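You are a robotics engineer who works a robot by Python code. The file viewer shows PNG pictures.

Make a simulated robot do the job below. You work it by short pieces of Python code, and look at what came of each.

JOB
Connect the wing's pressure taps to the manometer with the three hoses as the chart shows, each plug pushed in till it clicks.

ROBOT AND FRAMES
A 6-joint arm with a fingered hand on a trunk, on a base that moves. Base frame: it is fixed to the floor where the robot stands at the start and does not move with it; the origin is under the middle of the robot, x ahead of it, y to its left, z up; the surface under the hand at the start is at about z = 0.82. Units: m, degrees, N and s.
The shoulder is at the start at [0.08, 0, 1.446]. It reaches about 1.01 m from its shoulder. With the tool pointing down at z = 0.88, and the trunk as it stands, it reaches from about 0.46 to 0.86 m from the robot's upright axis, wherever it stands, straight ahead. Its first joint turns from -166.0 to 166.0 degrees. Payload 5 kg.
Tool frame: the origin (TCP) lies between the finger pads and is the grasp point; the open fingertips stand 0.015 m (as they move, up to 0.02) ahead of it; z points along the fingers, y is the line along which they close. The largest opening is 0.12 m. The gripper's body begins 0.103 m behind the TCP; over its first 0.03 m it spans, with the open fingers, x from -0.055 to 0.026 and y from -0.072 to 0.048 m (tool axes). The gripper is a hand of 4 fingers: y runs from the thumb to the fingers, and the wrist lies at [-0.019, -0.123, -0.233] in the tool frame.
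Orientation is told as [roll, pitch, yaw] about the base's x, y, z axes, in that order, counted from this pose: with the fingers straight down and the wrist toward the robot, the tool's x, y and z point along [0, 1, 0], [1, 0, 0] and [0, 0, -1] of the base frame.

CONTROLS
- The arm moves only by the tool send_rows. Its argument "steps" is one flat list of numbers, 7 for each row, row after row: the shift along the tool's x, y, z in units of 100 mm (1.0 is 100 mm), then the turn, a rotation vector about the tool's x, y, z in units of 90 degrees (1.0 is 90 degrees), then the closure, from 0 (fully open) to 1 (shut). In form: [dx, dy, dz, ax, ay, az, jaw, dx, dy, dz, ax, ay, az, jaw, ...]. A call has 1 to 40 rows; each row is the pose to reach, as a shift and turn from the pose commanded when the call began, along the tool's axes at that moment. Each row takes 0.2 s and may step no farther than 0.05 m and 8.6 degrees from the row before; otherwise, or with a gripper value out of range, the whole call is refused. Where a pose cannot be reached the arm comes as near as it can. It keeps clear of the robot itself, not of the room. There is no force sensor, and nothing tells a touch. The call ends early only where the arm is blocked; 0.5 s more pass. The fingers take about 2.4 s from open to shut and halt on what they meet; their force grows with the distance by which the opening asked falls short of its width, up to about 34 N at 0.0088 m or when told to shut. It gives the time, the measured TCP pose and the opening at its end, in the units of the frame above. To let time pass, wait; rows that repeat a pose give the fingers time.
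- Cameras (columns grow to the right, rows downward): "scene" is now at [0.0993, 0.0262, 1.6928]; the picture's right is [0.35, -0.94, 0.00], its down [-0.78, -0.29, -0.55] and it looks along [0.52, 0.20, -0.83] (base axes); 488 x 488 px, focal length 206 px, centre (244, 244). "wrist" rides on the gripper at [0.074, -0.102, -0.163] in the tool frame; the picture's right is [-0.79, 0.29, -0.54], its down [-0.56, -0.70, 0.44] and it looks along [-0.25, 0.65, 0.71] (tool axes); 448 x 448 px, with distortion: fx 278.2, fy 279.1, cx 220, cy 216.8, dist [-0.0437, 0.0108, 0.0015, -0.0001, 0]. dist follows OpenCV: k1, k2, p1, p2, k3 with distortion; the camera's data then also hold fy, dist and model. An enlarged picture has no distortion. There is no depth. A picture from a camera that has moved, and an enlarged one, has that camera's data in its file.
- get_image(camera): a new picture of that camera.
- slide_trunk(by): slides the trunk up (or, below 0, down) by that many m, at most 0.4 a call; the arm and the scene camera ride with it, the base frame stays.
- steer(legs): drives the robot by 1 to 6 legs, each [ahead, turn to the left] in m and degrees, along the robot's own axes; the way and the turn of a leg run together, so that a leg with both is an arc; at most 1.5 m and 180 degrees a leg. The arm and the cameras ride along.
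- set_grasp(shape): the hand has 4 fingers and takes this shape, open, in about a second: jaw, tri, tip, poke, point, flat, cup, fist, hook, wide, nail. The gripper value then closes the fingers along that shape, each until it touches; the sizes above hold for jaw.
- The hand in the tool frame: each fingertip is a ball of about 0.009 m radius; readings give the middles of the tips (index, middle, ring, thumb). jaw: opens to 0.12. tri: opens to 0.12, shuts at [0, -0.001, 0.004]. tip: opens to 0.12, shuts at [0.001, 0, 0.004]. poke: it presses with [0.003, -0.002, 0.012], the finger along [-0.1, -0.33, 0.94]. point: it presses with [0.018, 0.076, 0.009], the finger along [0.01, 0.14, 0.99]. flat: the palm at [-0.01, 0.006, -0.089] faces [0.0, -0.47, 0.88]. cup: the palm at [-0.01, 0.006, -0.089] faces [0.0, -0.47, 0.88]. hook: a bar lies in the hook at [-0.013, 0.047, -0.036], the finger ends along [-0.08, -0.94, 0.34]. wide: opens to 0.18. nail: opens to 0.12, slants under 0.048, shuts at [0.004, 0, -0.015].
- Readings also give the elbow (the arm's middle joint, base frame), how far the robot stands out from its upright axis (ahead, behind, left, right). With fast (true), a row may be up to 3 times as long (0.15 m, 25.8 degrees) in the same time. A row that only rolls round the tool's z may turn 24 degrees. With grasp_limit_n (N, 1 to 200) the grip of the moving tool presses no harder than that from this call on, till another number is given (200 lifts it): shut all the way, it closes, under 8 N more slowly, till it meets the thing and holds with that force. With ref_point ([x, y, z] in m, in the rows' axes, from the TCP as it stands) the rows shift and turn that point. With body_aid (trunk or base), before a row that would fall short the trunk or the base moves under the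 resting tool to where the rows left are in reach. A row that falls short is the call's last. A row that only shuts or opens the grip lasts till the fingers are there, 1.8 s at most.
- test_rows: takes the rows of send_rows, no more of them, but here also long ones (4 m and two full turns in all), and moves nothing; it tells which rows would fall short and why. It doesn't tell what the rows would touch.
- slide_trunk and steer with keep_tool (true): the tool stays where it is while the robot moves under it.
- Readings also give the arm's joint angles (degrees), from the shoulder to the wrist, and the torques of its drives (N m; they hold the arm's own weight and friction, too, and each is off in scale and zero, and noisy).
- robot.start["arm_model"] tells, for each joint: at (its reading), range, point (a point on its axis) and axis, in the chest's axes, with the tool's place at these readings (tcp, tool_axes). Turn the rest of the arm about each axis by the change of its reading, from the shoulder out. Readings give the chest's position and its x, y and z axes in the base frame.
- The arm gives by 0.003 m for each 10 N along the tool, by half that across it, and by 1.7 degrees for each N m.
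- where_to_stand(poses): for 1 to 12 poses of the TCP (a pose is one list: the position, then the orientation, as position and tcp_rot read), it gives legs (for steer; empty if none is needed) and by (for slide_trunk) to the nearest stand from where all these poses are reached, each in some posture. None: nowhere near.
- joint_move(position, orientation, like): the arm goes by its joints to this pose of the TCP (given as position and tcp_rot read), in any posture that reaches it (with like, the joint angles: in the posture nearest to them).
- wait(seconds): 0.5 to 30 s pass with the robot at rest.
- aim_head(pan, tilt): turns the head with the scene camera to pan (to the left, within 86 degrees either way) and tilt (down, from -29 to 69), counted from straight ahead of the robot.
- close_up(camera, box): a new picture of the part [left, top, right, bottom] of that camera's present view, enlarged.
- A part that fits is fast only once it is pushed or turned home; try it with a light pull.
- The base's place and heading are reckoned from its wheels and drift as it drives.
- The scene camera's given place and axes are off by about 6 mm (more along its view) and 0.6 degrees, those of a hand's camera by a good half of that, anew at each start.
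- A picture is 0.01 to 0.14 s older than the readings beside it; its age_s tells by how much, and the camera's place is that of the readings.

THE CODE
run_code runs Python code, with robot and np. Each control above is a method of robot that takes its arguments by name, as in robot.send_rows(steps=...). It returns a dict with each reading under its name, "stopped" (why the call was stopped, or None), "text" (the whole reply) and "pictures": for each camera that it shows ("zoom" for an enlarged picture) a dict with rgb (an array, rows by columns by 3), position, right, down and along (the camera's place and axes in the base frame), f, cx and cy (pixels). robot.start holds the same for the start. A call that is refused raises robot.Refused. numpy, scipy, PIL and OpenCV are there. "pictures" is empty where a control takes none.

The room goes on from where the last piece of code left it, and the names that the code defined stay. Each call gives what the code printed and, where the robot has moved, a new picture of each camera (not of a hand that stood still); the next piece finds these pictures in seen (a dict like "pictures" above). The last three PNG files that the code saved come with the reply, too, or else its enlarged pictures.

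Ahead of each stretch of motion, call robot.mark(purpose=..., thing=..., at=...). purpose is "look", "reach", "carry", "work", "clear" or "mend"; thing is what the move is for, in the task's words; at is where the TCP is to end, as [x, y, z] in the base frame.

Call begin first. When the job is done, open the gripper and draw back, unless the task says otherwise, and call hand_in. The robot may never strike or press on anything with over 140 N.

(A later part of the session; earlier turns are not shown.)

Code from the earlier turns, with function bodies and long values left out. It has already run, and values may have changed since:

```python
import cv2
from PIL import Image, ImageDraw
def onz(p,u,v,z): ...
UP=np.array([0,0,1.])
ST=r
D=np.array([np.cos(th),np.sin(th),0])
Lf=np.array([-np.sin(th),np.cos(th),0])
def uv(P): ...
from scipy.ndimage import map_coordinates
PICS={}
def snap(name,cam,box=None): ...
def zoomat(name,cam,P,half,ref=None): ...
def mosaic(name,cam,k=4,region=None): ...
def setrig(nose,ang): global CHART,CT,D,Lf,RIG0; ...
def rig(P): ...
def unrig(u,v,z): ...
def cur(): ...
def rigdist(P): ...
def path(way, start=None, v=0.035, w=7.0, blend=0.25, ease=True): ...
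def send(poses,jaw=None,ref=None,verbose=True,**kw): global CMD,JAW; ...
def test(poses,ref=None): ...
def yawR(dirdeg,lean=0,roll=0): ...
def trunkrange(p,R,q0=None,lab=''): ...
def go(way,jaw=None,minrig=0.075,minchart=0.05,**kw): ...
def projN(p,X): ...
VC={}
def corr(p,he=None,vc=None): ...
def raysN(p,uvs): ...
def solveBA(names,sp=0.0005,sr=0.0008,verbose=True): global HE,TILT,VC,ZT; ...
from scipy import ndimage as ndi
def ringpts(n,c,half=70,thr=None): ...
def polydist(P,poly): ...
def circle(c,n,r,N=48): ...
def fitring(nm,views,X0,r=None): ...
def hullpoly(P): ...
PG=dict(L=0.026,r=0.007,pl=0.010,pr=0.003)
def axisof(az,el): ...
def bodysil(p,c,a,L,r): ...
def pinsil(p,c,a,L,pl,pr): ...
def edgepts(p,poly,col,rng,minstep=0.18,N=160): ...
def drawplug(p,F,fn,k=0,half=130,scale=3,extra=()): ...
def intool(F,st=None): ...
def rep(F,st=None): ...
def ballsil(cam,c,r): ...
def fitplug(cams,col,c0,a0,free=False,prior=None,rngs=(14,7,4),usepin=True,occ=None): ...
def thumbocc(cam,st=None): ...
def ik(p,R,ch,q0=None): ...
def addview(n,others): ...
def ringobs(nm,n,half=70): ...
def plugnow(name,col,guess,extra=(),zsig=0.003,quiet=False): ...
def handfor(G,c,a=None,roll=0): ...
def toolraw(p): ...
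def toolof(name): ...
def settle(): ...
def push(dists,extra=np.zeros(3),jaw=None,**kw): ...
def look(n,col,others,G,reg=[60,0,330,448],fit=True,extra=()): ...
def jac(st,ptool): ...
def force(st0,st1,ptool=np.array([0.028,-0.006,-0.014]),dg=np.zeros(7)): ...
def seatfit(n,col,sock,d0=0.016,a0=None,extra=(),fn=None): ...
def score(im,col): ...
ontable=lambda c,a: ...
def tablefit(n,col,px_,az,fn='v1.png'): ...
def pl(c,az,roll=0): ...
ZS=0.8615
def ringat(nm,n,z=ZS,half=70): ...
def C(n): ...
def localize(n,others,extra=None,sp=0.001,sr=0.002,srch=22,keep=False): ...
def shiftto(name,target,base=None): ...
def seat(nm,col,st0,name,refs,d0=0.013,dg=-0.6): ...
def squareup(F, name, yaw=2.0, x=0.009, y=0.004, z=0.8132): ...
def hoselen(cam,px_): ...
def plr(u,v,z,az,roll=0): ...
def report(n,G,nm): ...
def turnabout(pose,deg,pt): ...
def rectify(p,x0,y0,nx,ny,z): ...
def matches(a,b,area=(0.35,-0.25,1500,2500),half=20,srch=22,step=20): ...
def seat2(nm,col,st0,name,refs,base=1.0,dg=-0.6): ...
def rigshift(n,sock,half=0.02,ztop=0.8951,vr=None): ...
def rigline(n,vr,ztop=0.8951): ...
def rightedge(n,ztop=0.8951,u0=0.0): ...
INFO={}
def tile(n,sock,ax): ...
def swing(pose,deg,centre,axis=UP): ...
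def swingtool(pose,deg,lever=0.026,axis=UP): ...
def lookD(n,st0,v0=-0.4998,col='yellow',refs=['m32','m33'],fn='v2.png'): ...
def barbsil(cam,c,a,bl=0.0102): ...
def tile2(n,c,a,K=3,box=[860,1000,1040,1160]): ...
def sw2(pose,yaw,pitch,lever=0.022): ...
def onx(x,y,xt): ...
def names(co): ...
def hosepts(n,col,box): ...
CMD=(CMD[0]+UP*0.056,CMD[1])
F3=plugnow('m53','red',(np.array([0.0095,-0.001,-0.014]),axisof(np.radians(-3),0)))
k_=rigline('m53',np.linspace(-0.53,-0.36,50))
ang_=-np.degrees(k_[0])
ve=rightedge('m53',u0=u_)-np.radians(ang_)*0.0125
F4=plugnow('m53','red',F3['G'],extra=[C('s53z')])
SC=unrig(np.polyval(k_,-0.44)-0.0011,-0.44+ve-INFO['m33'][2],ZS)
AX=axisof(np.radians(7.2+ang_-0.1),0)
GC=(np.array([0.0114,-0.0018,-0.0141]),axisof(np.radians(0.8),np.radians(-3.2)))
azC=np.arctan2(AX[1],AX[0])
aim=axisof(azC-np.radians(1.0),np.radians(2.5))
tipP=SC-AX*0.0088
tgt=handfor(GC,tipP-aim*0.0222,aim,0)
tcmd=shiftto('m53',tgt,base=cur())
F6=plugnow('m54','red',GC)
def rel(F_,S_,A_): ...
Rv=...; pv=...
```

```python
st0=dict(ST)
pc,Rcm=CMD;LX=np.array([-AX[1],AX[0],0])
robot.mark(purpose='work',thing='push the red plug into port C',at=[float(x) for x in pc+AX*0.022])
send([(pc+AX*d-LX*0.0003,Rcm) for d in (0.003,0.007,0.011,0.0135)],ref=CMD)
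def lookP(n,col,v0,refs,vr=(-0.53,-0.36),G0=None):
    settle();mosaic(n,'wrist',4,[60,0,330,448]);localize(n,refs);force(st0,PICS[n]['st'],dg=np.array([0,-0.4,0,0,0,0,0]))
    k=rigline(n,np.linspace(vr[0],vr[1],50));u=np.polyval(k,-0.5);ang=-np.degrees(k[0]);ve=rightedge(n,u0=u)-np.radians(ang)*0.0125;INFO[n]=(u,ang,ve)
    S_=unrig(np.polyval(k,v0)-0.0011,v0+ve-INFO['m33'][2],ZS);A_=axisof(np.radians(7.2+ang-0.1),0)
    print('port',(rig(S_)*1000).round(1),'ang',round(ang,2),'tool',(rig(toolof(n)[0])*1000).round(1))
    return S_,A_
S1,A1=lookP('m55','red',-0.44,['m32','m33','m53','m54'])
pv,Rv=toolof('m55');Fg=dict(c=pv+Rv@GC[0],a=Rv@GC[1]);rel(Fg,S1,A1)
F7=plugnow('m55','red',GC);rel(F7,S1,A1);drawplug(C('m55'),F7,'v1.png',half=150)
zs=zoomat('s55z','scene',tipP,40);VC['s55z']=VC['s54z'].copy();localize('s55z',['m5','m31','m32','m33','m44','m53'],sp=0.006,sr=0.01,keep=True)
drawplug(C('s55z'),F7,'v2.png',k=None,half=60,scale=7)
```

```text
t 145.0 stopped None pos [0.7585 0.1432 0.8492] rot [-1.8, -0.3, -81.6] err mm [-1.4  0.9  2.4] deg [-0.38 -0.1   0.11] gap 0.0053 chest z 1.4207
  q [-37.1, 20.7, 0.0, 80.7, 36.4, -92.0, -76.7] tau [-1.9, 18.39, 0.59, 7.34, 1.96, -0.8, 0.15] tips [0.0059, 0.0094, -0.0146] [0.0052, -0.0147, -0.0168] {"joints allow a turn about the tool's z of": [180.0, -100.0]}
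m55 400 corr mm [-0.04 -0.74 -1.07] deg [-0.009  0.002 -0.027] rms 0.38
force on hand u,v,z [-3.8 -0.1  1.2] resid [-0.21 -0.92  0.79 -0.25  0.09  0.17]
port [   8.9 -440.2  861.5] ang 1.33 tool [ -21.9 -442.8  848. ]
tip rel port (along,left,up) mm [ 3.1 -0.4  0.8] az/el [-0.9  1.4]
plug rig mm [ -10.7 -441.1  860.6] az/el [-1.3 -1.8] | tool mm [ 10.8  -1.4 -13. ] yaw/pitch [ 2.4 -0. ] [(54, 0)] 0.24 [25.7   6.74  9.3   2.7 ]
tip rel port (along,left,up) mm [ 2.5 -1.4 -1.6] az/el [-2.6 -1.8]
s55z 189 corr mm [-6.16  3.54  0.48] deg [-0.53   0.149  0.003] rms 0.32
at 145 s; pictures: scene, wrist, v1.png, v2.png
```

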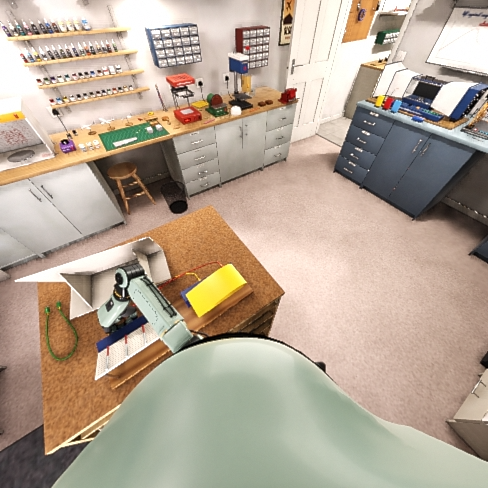

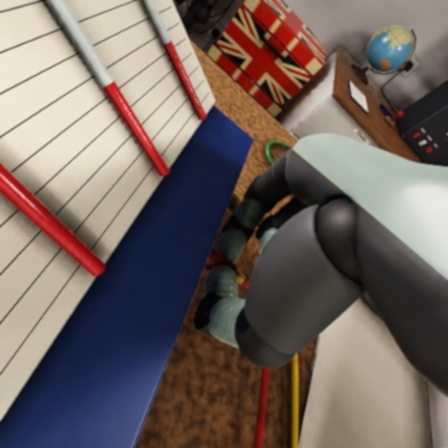

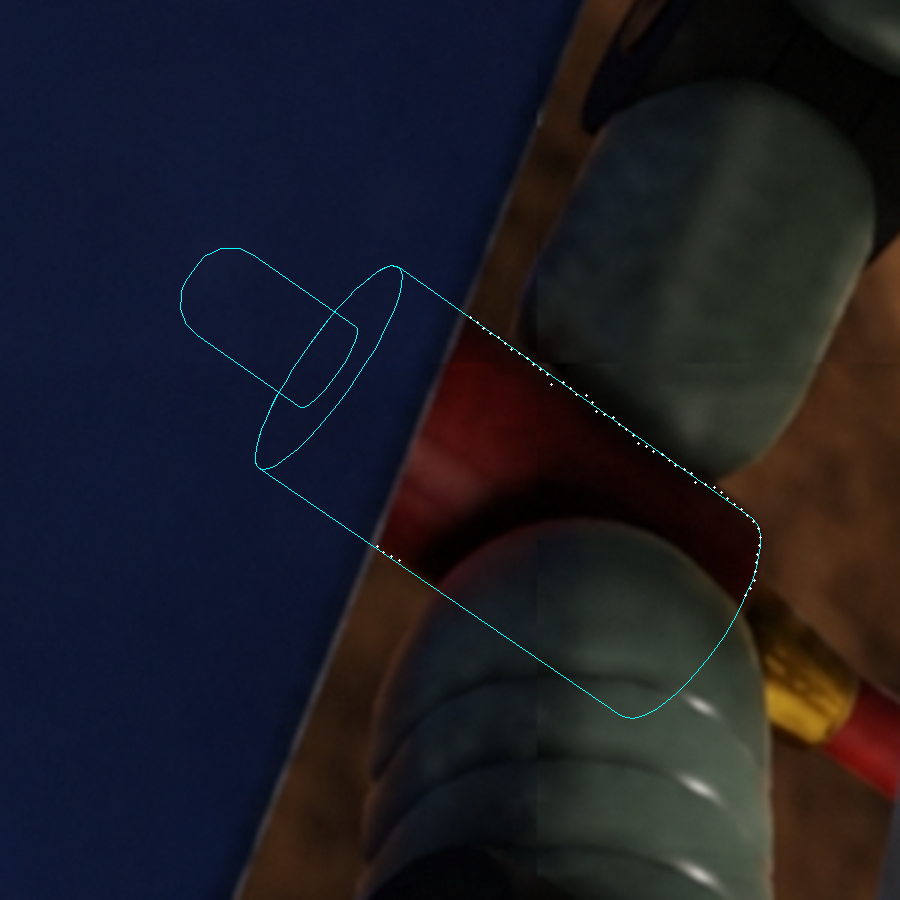

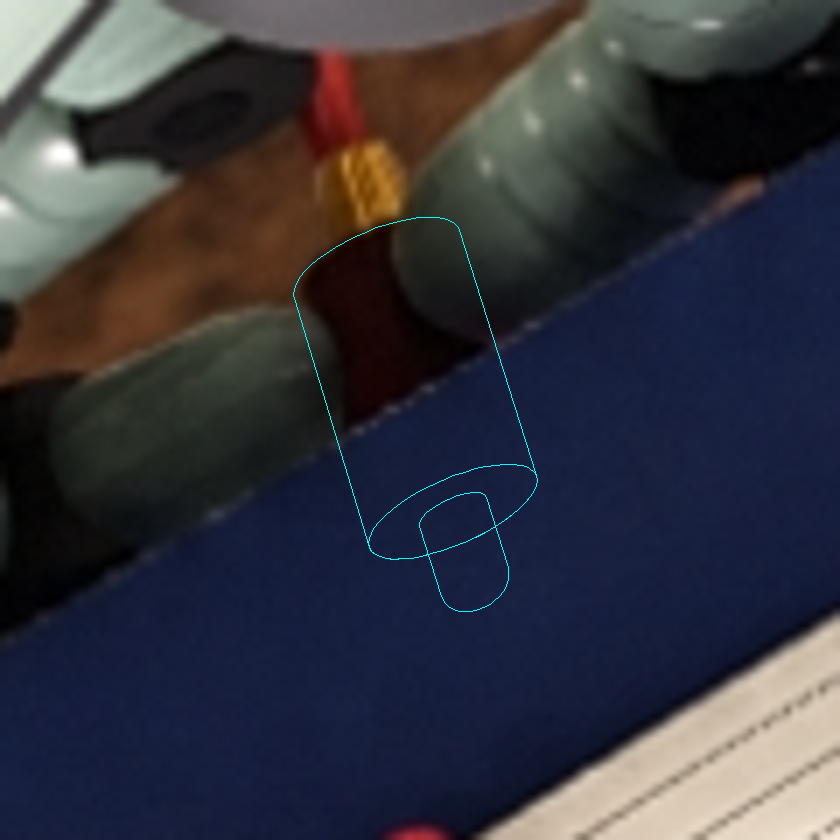

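```python
pc,Rcm=CMD
send([(pc+AX*d-UP*z_,Rcm) for d,z_ in ((0.002,0.0004),(0.005,0.0008),(0.008,0.001),(0.0105,0.001),(0.012,0.001))],ref=CMD,grasp_limit_n=34)
S2,A2=lookP('m56','red',-0.44,['m32','m33','m53','m54'])
pv,Rv=toolof('m56');Fg=dict(c=pv+Rv@GC[0],a=Rv@GC[1]);rel(Fg,S2,A2)
Image.fromarray(np.hstack([tile2('m55',S1-A1*(PG['L']/2+0.0065),A1),tile2('m56',S2-A2*PG['L']/2,A2)])).save('v1.png')
zs=zoomat('s56z','scene',tipP,40);VC['s56z']=VC['s55z'].copy();localize('s56z',['m5','m31','m32','m33','m44','m53'],sp=0.006,sr=0.01,keep=True)
Fs=dict(c=S2-A2*PG['L']/2,a=A2,g=np.array([PG['L'],0.0068,PG['pl'],PG['pr']]))
drawplug(C('s56z'),Fs,'v2.png',k=None,half=60,scale=7,extra=[barbsil(C('s56z'),Fs['c'],A2)])
```

```text
t 146.3 stopped None pos [0.7663 0.1427 0.8481] rot [-1.8, -0.3, -81.7] err mm [-5.5 -1.3  2.3] deg [-0.38 -0.1   0.01] gap 0.0053 chest z 1.4206
  q [-37.3, 19.3, 0.0, 82.8, 36.4, -92.4, -76.1] tau [-1.96, 13.73, 0.87, 5.46, 1.98, -2.39, 0.32] tips [0.0051, 0.0102, -0.0154] [0.0026, -0.0136, -0.0171] {"joints allow a turn about the tool's z of": [180.0, -70.0]}
m56 400 corr mm [-0.29 -0.54 -0.01] deg [ 0.024 -0.077  0.002] rms 0.36
force on hand u,v,z [-10.1  -1.8   2.9] resid [ 0.29 -1.13  0.65 -0.1   0.13  0.2 ]
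port [   9.1 -440.4  861.5] ang 1.34 tool [ -13.4 -442.8  847.7]
tip rel port (along,left,up) mm [11.5 -0.4  0.5] az/el [-1.   1.4]
s56z 189 corr mm [-6.51  4.17  0.75] deg [-0.553  0.128  0.021] rms 0.34
at 146 s; pictures: scene, wrist, v1.png, v2.png
```

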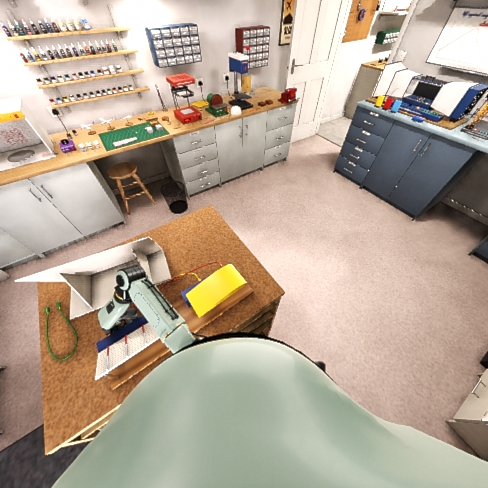

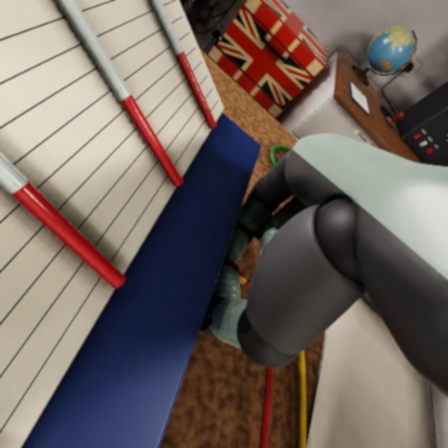

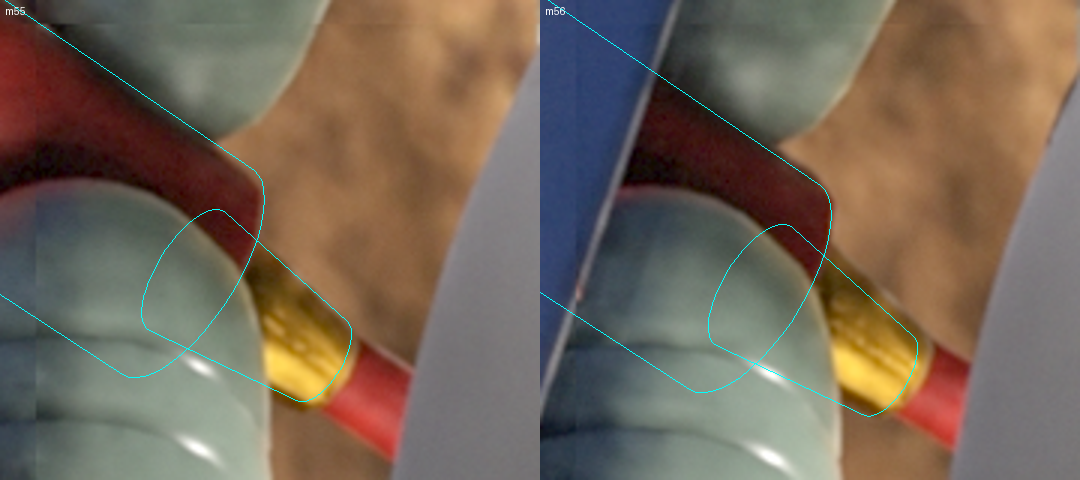

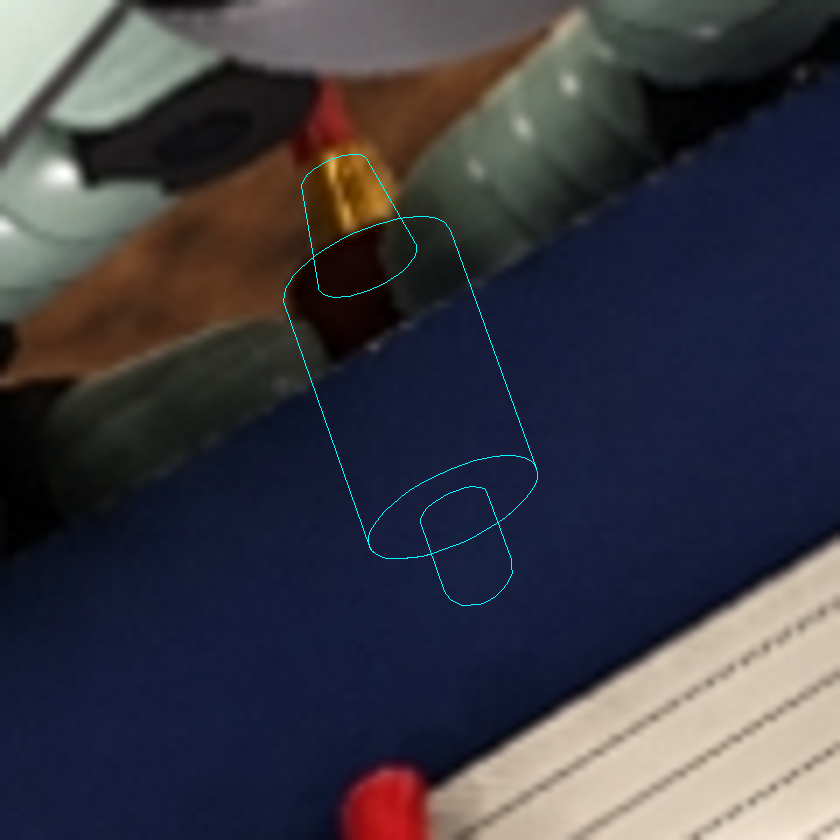

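```python
pc,Rcm=CMD
send([(pc+AX*d,Rcm) for d in (0.0015,0.003)],ref=CMD)
S3,A3=lookP('m57','red',-0.44,['m32','m33','m53','m54'])
t57=tile2('m57',S3-A3*PG['L']/2,A3)
Image.fromarray(np.hstack([tile2('m56',S2-A2*PG['L']/2,A2),t57])).save('v1.png')
```

```text
t 147.1 stopped None pos [0.7661 0.1427 0.8478] rot [-1.8, -0.2, -81.9] err mm [-8.6 -1.8  2. ] deg [-0.28 -0.08 -0.19] gap 0.0054 chest z 1.4208
  q [-37.3, 19.1, 0.0, 83.1, 36.3, -92.4, -75.9] tau [-4.31, 9.5, 0.65, 5.3, 2.36, -3.18, 0.49] tips [0.0051, 0.0113, -0.0149] [0.0026, -0.0136, -0.0171] {"joints allow a turn about the tool's z of": [180.0, -70.0]}
m57 400 corr mm [ 0.57  0.   -0.94] deg [-0.057  0.16   0.069] rms 0.39
force on hand u,v,z [-14.5   0.4   4.6] resid [-0.13 -2.37  1.75 -0.25  0.19  0.16]
port [   9.1 -440.2  861.5] ang 1.34 tool [ -12.6 -442.9  847.3]
at 147 s; pictures: scene, wrist, v1.png
```

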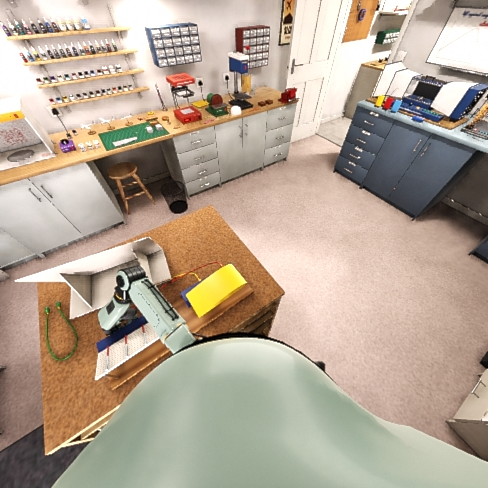

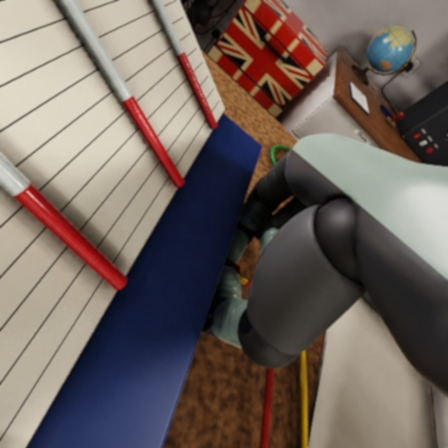

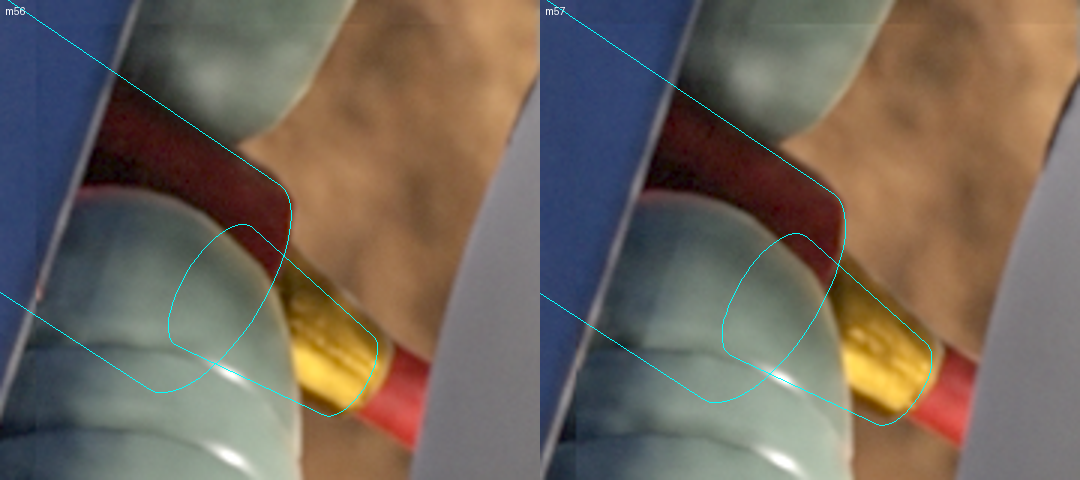

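```python
pc,Rcm=CMD
robot.mark(purpose='work',thing='red plug in port C (light pull to check)',at=[float(x) for x in pc-AX*0.016])
send([(pc-AX*d-LX*0.001*d/0.016,Rcm) for d in (0.004,0.009,0.013,0.016)],ref=CMD,grasp_limit_n=24)
S4,A4=lookP('m58','red',-0.44,['m32','m33','m53','m54'])
Image.fromarray(np.hstack([t57,tile2('m58',S4-A4*PG['L']/2,A4)])).save('v1.png')
```

```text
t 148.3 stopped None pos [0.7623 0.1417 0.8484] rot [-1.3, -0.2, -81.4] err mm [3.2 0.6 2.6] deg [-0.2  -0.58  0.31] gap 0.0056 chest z 1.4207
  q [-37.2, 20.4, 0.0, 80.7, 36.4, -92.2, -76.7] tau [1.85, 25.44, -0.09, 8.91, 1.01, 1.82, -0.54] tips [0.006, 0.0103, -0.0153] [0.005, -0.0148, -0.017] {"joints allow a turn about the tool's z of": [180.0, -100.0]}
m58 400 corr mm [ 0.05 -1.52 -0.72] deg [-0.01  -0.024 -0.023] rms 0.39
force on hand u,v,z [ 8.2 -2.1  1.3] resid [ 0.03 -0.26  0.17 -0.03  0.03  0.04]
port [   9.1 -440.3  861.5] ang 1.33 tool [ -16.5 -443.1  846.5]
at 148 s; pictures: scene, wrist, v1.png
```

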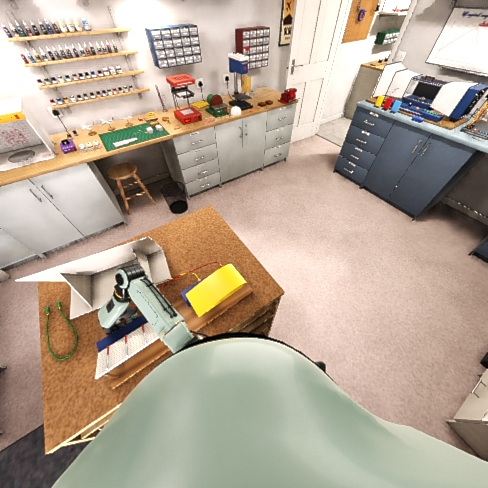

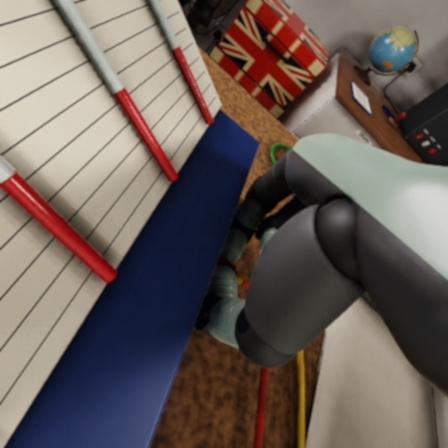

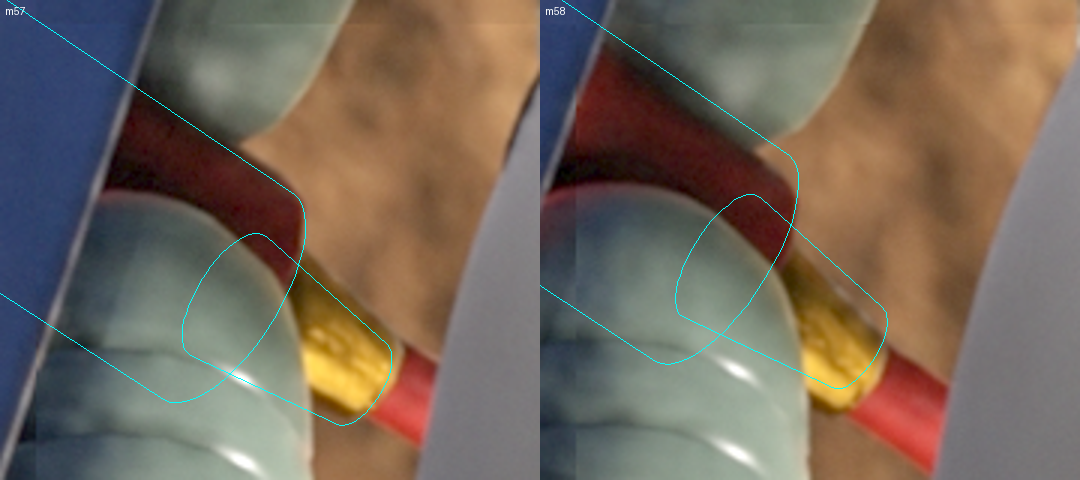

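```python
zs=snap('s59z','scene',[25,280,125,380]);VC['s59z']=VC['s56z'].copy()
try: localize('s59z',['m31','m32','m33','m44','m53'],sp=0.006,sr=0.01,keep=True)
except Exception as e: print('loc',e)
cam=C('s59z');im=cam['rgb'].astype('f4');m=(im[...,1]>im[...,0]*1.15)&(im[...,1]>im[...,2]*1.2)&(im[...,1]>50)
yy,xx=np.nonzero(m);GH=np.array([rig(onz(cam,x_,y_,0.8245)) for x_,y_ in zip(xx[::2],yy[::2])])
def topview(cam,u0,u1,v0,v1,z,res=0.0005,fn='v2.png',marks=()):
    us=np.arange(u1,u0,-res);vs=np.arange(v1,v0,-res);V,U=np.meshgrid(vs,us)
    P=RIG0+U[...,None]*D+V[...,None]*Lf;P[...,2]=z;q=projN(cam,P.reshape(-1,3))[0].reshape(*U.shape,2).astype('f4')
    I=Image.fromarray(cv2.remap(cam['rgb'],q[...,0],q[...,1],cv2.INTER_CUBIC));d=ImageDraw.Draw(I)
    for u in np.arange(np.ceil(u0/0.05)*0.05,u1,0.05):
        y=(u1-u)/res;d.line([0,y,I.width,y],fill=(120,120,255));d.text((2,y),'%.2f'%u,fill=(255,255,255))
    for v in np.arange(np.ceil(v0/0.05)*0.05,v1,0.05):
        x=(v1-v)/res;d.line([x,0,x,I.height],fill=(120,120,255));d.text((x+2,2),'%.2f'%v,fill=(255,255,255))
    for u,v in marks:
        x,y=(v1-v)/res,(u1-u)/res;d.ellipse([x-3,y-3,x+3,y+3],fill=(0,255,255))
    I.save(fn)
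topview(cam,-0.36,0.2,-0.80,-0.42,0.8245,res=0.0006)
Image.fromarray(zs['rgb']).resize((900,900),Image.BICUBIC).save('v1.png')
```

```text
s59z 400 corr mm [-4.11  1.19 -2.94] deg [-0.484  0.332 -0.064] rms 0.27
at 148 s; pictures: v2.png, v1.png
```

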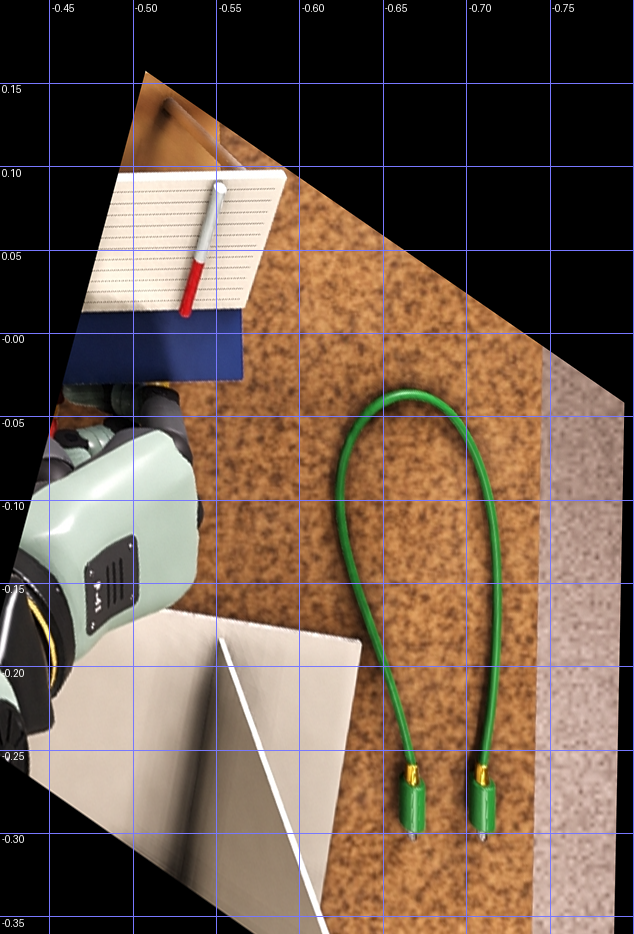

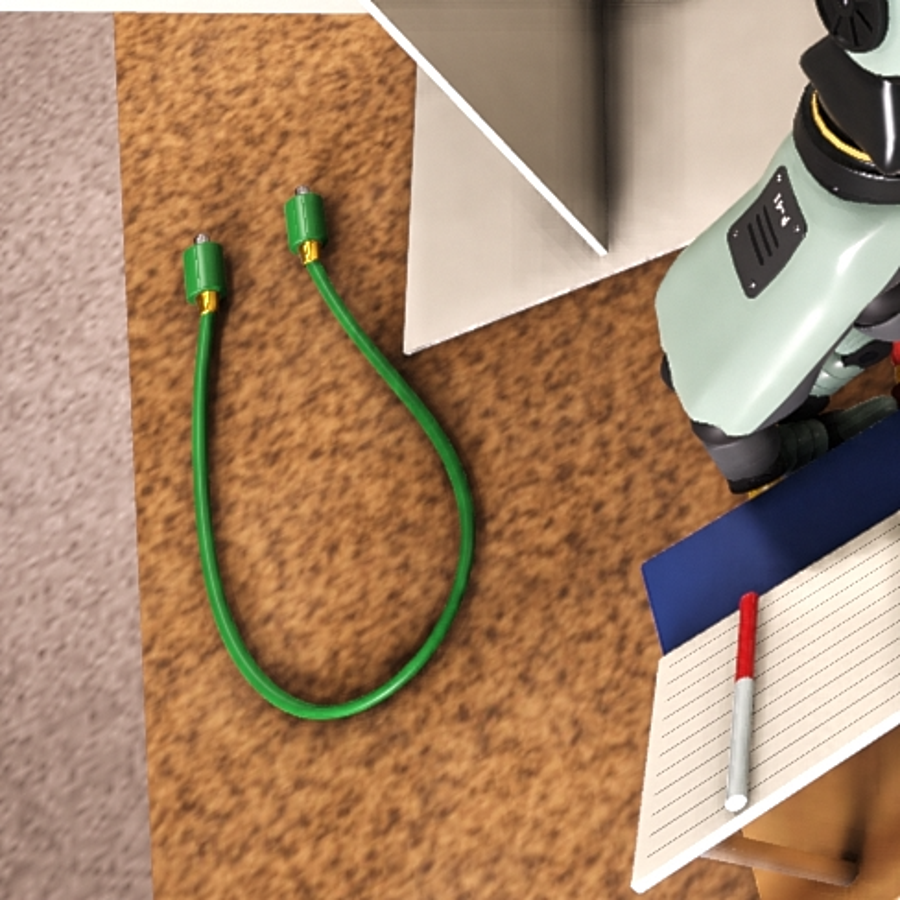

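```python
def redmask(n):
    im=C(n)['rgb'].astype('f4');return (im[...,0]>1.9*im[...,1]+8)&(im[...,0]>1.9*im[...,2])&(im[...,2]>0.75*im[...,1])&(im[...,0]>60)
DT={}
for n_ in ['m45','m46','m50','m51','m49']:
    m=redmask(n_);m=ndi.binary_opening(m,iterations=2);DT[n_]=(ndi.distance_transform_edt(m)-ndi.distance_transform_edt(~m),C(n_))
for grp in (['m45','m46'],['m50','m51']):
  print(grp)
  for u in np.arange(-0.045,-0.27,-0.02):
    vs,zs_=np.meshgrid(np.arange(-0.012,0.04,0.0005),np.arange(0.822,0.87,0.0005));P=RIG0+u*D+vs[...,None]*Lf;P[...,2]=zs_;P=P.reshape(-1,3);sc=0;ok=0
    for n_ in grp:
        q,z=projN(DT[n_][1],P);sc=sc+map_coordinates(DT[n_][0],[q[:,1],q[:,0]],order=1,cval=-30)*z/DT[n_][1]['f']*1000
    i=sc.argmax();print(round(u,3),(rig(P[i])*1000).round(1),round(sc[i]/len(grp),2))
```

```text
['m45', 'm46']
-0.045 [-45.    1.5 862. ] 1.78
-0.065 [-65.    4.5 856. ] 2.02
-0.085 [-85.    6.5 850.5] 1.92
-0.105 [-105.    9.  849.] 2.04
-0.125 [-125.   11.  845.] 2.14
-0.145 [-145.   13.  838.] 2.09
-0.165 [-165.    15.5  832.5] -1.66
-0.185 [-185.    17.   826.5] -1.77
-0.205 [-205.    17.5  822.5] -2.04
-0.225 [-225.    14.5  822. ] -4.45
-0.245 [-245.    39.5  870. ] -5.06
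-0.265 [-265.    39.5  870. ] -5.26
['m50', 'm51']
-0.045 [-45.   2. 858.] 1.2
-0.065 [-65.    5.5 851. ] 1.72
-0.085 [-85.  10. 849.] 1.88
-0.105 [-105.    15.5  849. ] 2.15
-0.125 [-125.    22.   843.5] 2.19
-0.145 [-145.    27.5  828. ] 2.09
-0.165 [-165.   32.  822.] -3.42
-0.185 [-185.    39.5  870. ] -3.99
-0.205 [-205.    39.5  870. ] -4.26
-0.225 [-225.    39.5  870. ] -4.52
-0.245 [-245.    39.5  870. ] -4.78
-0.265 [-265.    39.5  870. ] -5.04
at 148 s; pictures: none, as the robot has not moved
```

```python
import scipy.sparse as sps, time
from scipy.interpolate import splprep,splev
class Rod:
    def __init__(s,pts,ell=0.075,mu=0.6,mp=0.3):
        s.h=h=0.012;s.N=N=48  # 3 plug segments at each end
        tck,_=splprep(np.array(pts).T,s=0,k=3);P=np.array(splev(np.linspace(0,1,600),tck)).T;S=np.r_[0,np.cumsum(np.linalg.norm(np.diff(P,axis=0),axis=1))]
        t=np.linspace(0,S[-1],N);s.h=h=S[-1]/(N-1);s.x=np.c_[np.interp(t,S,P[:,0]),np.interp(t,S,P[:,1]),np.zeros(N)]
        s.r=np.full(N,0.0026);s.r[[0,1,2,-1,-2,-3]]=0.0068;s.x[:,2]=s.r
        s.w=np.full(N,h);s.w[[0,1,2,-1,-2,-3]]=mp/3
        EI=np.full(N-2,ell**3);EI[[0,1,-1,-2]]*=60;EI[[2,-3]]*=2
        B=sps.diags([1,-2,1],[0,1,2],shape=(N-2,N)).toarray();s.K=np.kron(B.T@np.diag(EI/h**3)@B,np.eye(3));s.mu=mu;s.ks=3e4;s.kc=300.;s.n=s.w.copy()
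    def step(s,fix={},its=40,ground=None):
        x0=s.x.copy();x=s.x.copy();N=s.N;ii=np.arange(N)
        if fix:
            for i,p_ in fix.items(): x[i]=p_
        for it in range(its):
            H=s.K.copy();g=(s.K@x.ravel()).reshape(N,3);g[:,2]+=s.w
            e=np.diff(x,axis=0);L=np.linalg.norm(e,axis=1);t=e/L[:,None];f=s.ks*(L-s.h);g[1:]+=f[:,None]*t;g[:-1]-=f[:,None]*t
            T=s.ks*t[:,:,None]*t[:,None,:]+(np.maximum(f,0)/L)[:,None,None]*np.eye(3);H4=H.reshape(N,3,N,3);j=ii[:-1]
            H4[j,:,j,:]+=T;H4[j+1,:,j+1,:]+=T;H4[j,:,j+1,:]-=T;H4[j+1,:,j,:]-=T
            gz=ground(x) if ground else 0;pen=s.r+gz-x[:,2];c=pen>0;n=s.kc*np.maximum(pen,0);g[:,2]-=n;H4[ii,2,ii,2]+=s.kc*(pen>-0.0002)
            s.n=0.7*s.n+0.3*np.minimum(n,6*s.w+0.05)
            d=(x-x0)[:,:2];k=s.mu*s.n/np.sqrt((d**2).sum(1)+4e-5**2);g[:,:2]+=k[:,None]*d;H4[ii,0,ii,0]+=k;H4[ii,1,ii,1]+=k
            for i,p_ in fix.items(): g[i]+=1e5*(x[i]-p_);H4[i,:,i,:]+=1e5*np.eye(3)
            H+=0.15*np.eye(3*N);dx=-np.linalg.solve(H,g.ravel()).reshape(N,3);m=np.abs(dx).max();x+=dx*min(1,0.003/m)
            if m<5e-6: break
        s.x=x
    def plug(s,k):
        a,b=(s.x[0],s.x[2]) if k==0 else (s.x[-1],s.x[-3]);d=a-b
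        return np.round(np.r_[(a+b)/2*1000,np.degrees(np.arctan2(d[1],d[0])),np.degrees(np.arcsin(d[2]/np.linalg.norm(d)))]).astype(int).tolist()
GP=[(-0.296,-0.7095),(-0.26,-0.7095),(-0.21,-0.716),(-0.15,-0.7185),(-0.10,-0.714),(-0.06,-0.701),(-0.0365,-0.666),(-0.06,-0.633),(-0.10,-0.6235),(-0.15,-0.633),(-0.20,-0.650),(-0.26,-0.667),(-0.296,-0.668)]
for prm in [(0.075,0.6,0.3),(0.075,0.9,0.3),(0.065,0.5,0.2),(0.085,0.9,0.5)]:
    t0=time.time();rd=Rod(GP,*prm)
    for i in range(10): rd.step()
    print(prm,round(rd.h*47,3),rd.plug(0),rd.plug(1),'width',(np.ptp(rd.x[12:36,1])*1000).round(),round(time.time()-t0,2))
```

```text
(0.075, 0.6, 0.3) 0.569 [-284, -708, 6, 175, 2] [-283, -672, 6, -164, 2] width 103.0 0.27
(0.075, 0.9, 0.3) 0.569 [-284, -708, 6, 176, 2] [-284, -671, 6, -167, 2] width 99.0 0.1
(0.065, 0.5, 0.2) 0.569 [-284, -708, 7, 174, 2] [-284, -671, 7, -165, 2] width 100.0 0.13
(0.085, 0.9, 0.5) 0.569 [-284, -708, 6, 178, 2] [-284, -670, 6, -169, 2] width 101.0 0.19
at 148 s; pictures: none, as the robot has not moved
```

```python
def simulate(prm,i0,way,release=True,draw=None,col=(0,160,0)):
    rd=Rod(GP,*prm)
    for i in range(3): rd.step()
    a,b=rd.x[i0].copy(),rd.x[i0+1].copy();c=(a+b)/2;az0=np.degrees(np.arctan2(*(a-b)[[1,0]]));curp=np.r_[c,az0];vmin=0;out=[]
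    for w_ in way:
        w_=np.array(w_,float);n=int(max(np.linalg.norm(w_[:3]-curp[:3])/0.004,abs(w_[3]-curp[3])/2.5))+1
        for k in range(1,n+1):
            q=curp+(w_-curp)*k/n;t=np.array([np.cos(np.radians(q[3])),np.sin(np.radians(q[3])),0])*rd.h/2
            rd.step({i0:q[:3]+t,i0+1:q[:3]-t},its=14);vmin=min(vmin,rd.x[:,1].min())
        curp=w_;out.append(rd.x.copy())
    if release:
        for i in range(25): rd.step(its=14)
        out.append(rd.x.copy())
    return rd,out,vmin,(c,az0)
def plotsim(outs,fn='v1.png',u0=-0.36,u1=0.24,v0=-0.80,v1=-0.30,res=0.0012):
    ims=[]
    for out in outs:
        I=Image.new('RGB',(int((v1-v0)/res),int((u1-u0)/res)),(255,255,255));d=ImageDraw.Draw(I);T=lambda P:[((v1-v)/res,(u1-u)/res) for u,v in P]
        d.line(T([(0.225,0.3),(0.225,-0.742),(-0.4,-0.742)]),fill=(0,0,0));d.polygon(T([(0.011,-0.535),(0.15,-0.535),(0.15,0.035),(0.0,0.035)]),fill=(160,160,255))
        d.polygon(T([(-0.185,-0.637),(-0.35,-0.61),(-0.30,-0.19),(-0.122,-0.215)]),fill=(220,220,220));d.line(T([(-0.183,-0.552),(-0.33,-0.525)]),fill=(0,0,0));d.line(T([(-0.135,-0.29),(-0.30,-0.265)]),fill=(0,0,0))
        d.line(T([(0.01,-0.5),(-0.026,-0.497),(-0.05,-0.492),(-0.07,-0.48),(-0.09,-0.455),(-0.105,-0.42),(-0.12,-0.33),(-0.115,-0.23),(-0.09,-0.146),(-0.057,-0.122),(0,-0.12)]),fill=(220,180,0),width=3)
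        d.line(T([(0.009,-0.44),(-0.03,-0.438),(-0.06,-0.42),(-0.085,-0.37),(-0.10,-0.25),(-0.085,-0.08),(-0.06,-0.015),(-0.035,-0.002),(0,0)]),fill=(220,0,0),width=3)
        for k,x in enumerate(out):
            g_=int(200*(1-(k+1)/len(out)));d.line(T(x[:,:2]),fill=(g_,160+g_//3,g_),width=3 if k==len(out)-1 else 1)
            d.line(T(x[:3,:2]),fill=(g_,100+g_//2,g_),width=8);d.line(T(x[-3:,:2]),fill=(g_,g_,255),width=8)
        ims.append(np.array(I))
    rows=[np.hstack(ims[i:i+4]+[np.full_like(ims[0],255)]*(4-len(ims[i:i+4]))) for i in range(0,len(ims),4)];Image.fromarray(np.vstack(rows)).save(fn)
PRM=[(0.075,0.6,0.3),(0.075,1.0,0.3),(0.065,0.5,0.15),(0.085,0.8,0.5)]
W1=[(-0.01,-0.66,0.03,-90),(0.07,-0.63,0.10,-75),(0.08,-0.58,0.12,-50),(0.03,-0.52,0.12,-25),(-0.05,-0.49,0.09,-15),(-0.08,-0.48,0.05,-15)]
W2=[(-0.02,-0.66,0.02,-90),(0.04,-0.62,0.04,-75),(0.02,-0.575,0.06,-50),(-0.04,-0.53,0.065,-25),(-0.08,-0.50,0.05,-15)]
outs=[]
for W_ in (W1,W2):
  for prm in PRM:
    rd,out,vmin,s_=simulate(prm,23,W_);outs.append(out);print(prm,s_,'G2',rd.plug(0),'G1',rd.plug(1),'vmin',round(vmin,3))
plotsim(outs)
```

```text
(0.075, 0.6, 0.3) (array([-0.042 , -0.666 ,  0.0026]), np.float64(-87.31371907774782)) G2 [-87, -690, 6, -129, 2] G1 [-131, -633, 6, -82, 2] vmin -0.721
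(0.075, 1.0, 0.3) (array([-0.0401, -0.6654,  0.0026]), np.float64(-87.49269961233676)) G2 [-102, -685, 6, -135, 2] G1 [-137, -638, 6, -95, 2] vmin -0.72
(0.065, 0.5, 0.15) (array([-0.0408, -0.6658,  0.0026]), np.float64(-87.65014522073663)) G2 [-72, -694, 7, -123, 2] G1 [-125, -635, 7, -91, 2] vmin -0.721
(0.085, 0.8, 0.5) (array([-0.0419, -0.6662,  0.0026]), np.float64(-87.41735437458547)) G2 [-101, -687, 6, -137, 2] G1 [-141, -633, 6, -82, 2] vmin -0.721
(0.075, 0.6, 0.3) (array([-0.042 , -0.666 ,  0.0026]), np.float64(-87.31371907774782)) G2 [-173, -707, 6, -138, 2] G1 [-200, -656, 6, -109, 2] vmin -0.721
(0.075, 1.0, 0.3) (array([-0.0401, -0.6654,  0.0026]), np.float64(-87.49269961233676)) G2 [-183, -702, 6, -140, 2] G1 [-210, -654, 6, -152, 2] vmin -0.72
(0.065, 0.5, 0.15) (array([-0.0408, -0.6658,  0.0026]), np.float64(-87.65014522073663)) G2 [-162, -712, 7, -134, 2] G1 [-202, -659, 7, -114, 2] vmin -0.721
(0.085, 0.8, 0.5) (array([-0.0419, -0.6662,  0.0026]), np.float64(-87.41735437458547)) G2 [-182, -701, 6, -143, 2] G1 [-206, -654, 6, -114, 2] vmin -0.721
at 148 s; pictures: v1.png
```

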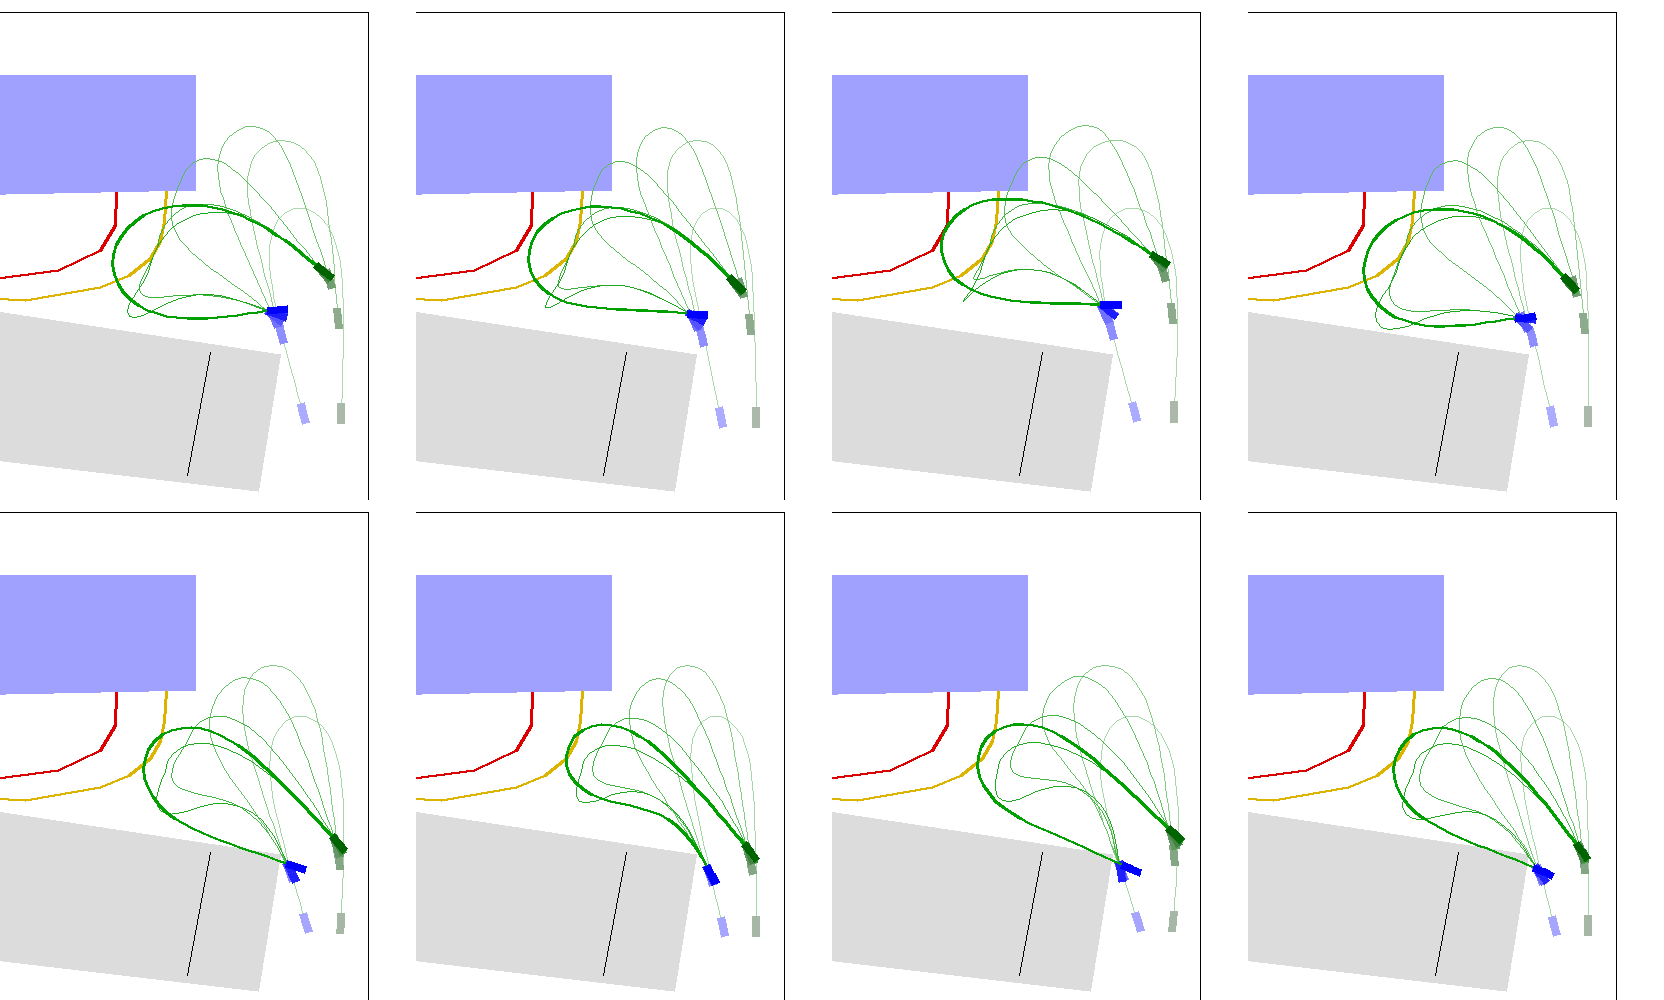

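```python
def wristd(pl):
    u,v,z,az,el=pl;R_=yawR(7.2+az);w=unrig(u/1000,v/1000,0.8145)+R_@np.array([-0.028,-0.123,-0.233]);return round(float(np.hypot(w[0]-1.223,w[1]-0.425)),3)
W3=[(-0.01,-0.66,0.03,-90),(0.09,-0.63,0.11,-80),(0.10,-0.58,0.15,-60),(0.05,-0.51,0.15,-40),(-0.04,-0.47,0.10,-30),(-0.08,-0.46,0.055,-30)]
W4=[(-0.02,-0.66,0.04,-90),(0.05,-0.63,0.15,-75),(0.05,-0.59,0.19,-55),(0.01,-0.52,0.16,-35),(-0.05,-0.47,0.10,-25),(-0.08,-0.46,0.055,-25)]
W5=[(-0.02,-0.685,0.03,-120),(0.08,-0.65,0.10,-105),(0.09,-0.59,0.13,-85),(0.04,-0.53,0.13,-65),(-0.03,-0.49,0.09,-55),(-0.06,-0.475,0.055,-55)]
outs=[]
for W_,i0 in ((W3,23),(W4,23),(W5,21)):
  for prm in PRM:
    rd,out,vmin,s_=simulate(prm,i0,W_);outs.append(out);print(prm,np.round(s_[0],3),round(s_[1]),'G2',rd.plug(0),wristd(rd.plug(0)),'G1',rd.plug(1),'vmin',round(vmin,3))
plotsim(outs,res=0.0014)
```

```text
(0.075, 0.6, 0.3) [-0.042 -0.666  0.003] -87 G2 [-54, -680, 6, -120, 2] 0.643 G1 [-97, -613, 6, -72, 2] vmin -0.721
(0.075, 1.0, 0.3) [-0.04  -0.665  0.003] -87 G2 [-67, -677, 6, -126, 2] 0.662 G1 [-102, -620, 6, -84, 2] vmin -0.72
(0.065, 0.5, 0.15) [-0.041 -0.666  0.003] -88 G2 [-37, -680, 7, -112, 2] 0.617 G1 [-83, -615, 7, -81, 2] vmin -0.721
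(0.085, 0.8, 0.5) [-0.042 -0.666  0.003] -87 G2 [-66, -679, 6, -127, 2] 0.665 G1 [-107, -616, 6, -73, 2] vmin -0.721
(0.075, 0.6, 0.3) [-0.042 -0.666  0.003] -87 G2 [-83, -683, 6, -122, 2] 0.669 G1 [-122, -617, 6, -74, 2] vmin -0.722
(0.075, 1.0, 0.3) [-0.04  -0.665  0.003] -87 G2 [-92, -681, 6, -126, 2] 0.681 G1 [-126, -622, 6, -85, 2] vmin -0.72
(0.065, 0.5, 0.15) [-0.041 -0.666  0.003] -88 G2 [-69, -682, 7, -116, 2] 0.647 G1 [-112, -617, 7, -80, 2] vmin -0.721
(0.085, 0.8, 0.5) [-0.042 -0.666  0.003] -87 G2 [-91, -682, 6, -127, 2] 0.683 G1 [-130, -618, 6, -76, 2] vmin -0.721
(0.075, 0.6, 0.3) [-0.047 -0.689  0.003] -119 G2 [-71, -692, 6, -123, 2] 0.67 G1 [-129, -638, 6, -104, 2] vmin -0.721
(0.075, 1.0, 0.3) [-0.046 -0.688  0.003] -121 G2 [-79, -689, 6, -125, 2] 0.677 G1 [-139, -641, 6, -121, 2] vmin -0.718
(0.065, 0.5, 0.15) [-0.047 -0.689  0.003] -120 G2 [-57, -693, 7, -115, 2] 0.645 G1 [-119, -641, 7, -104, 2] vmin -0.721
(0.085, 0.8, 0.5) [-0.047 -0.689  0.003] -119 G2 [-79, -690, 6, -129, 2] 0.686 G1 [-141, -637, 6, -107, 2] vmin -0.72
at 148 s; pictures: v1.png
```

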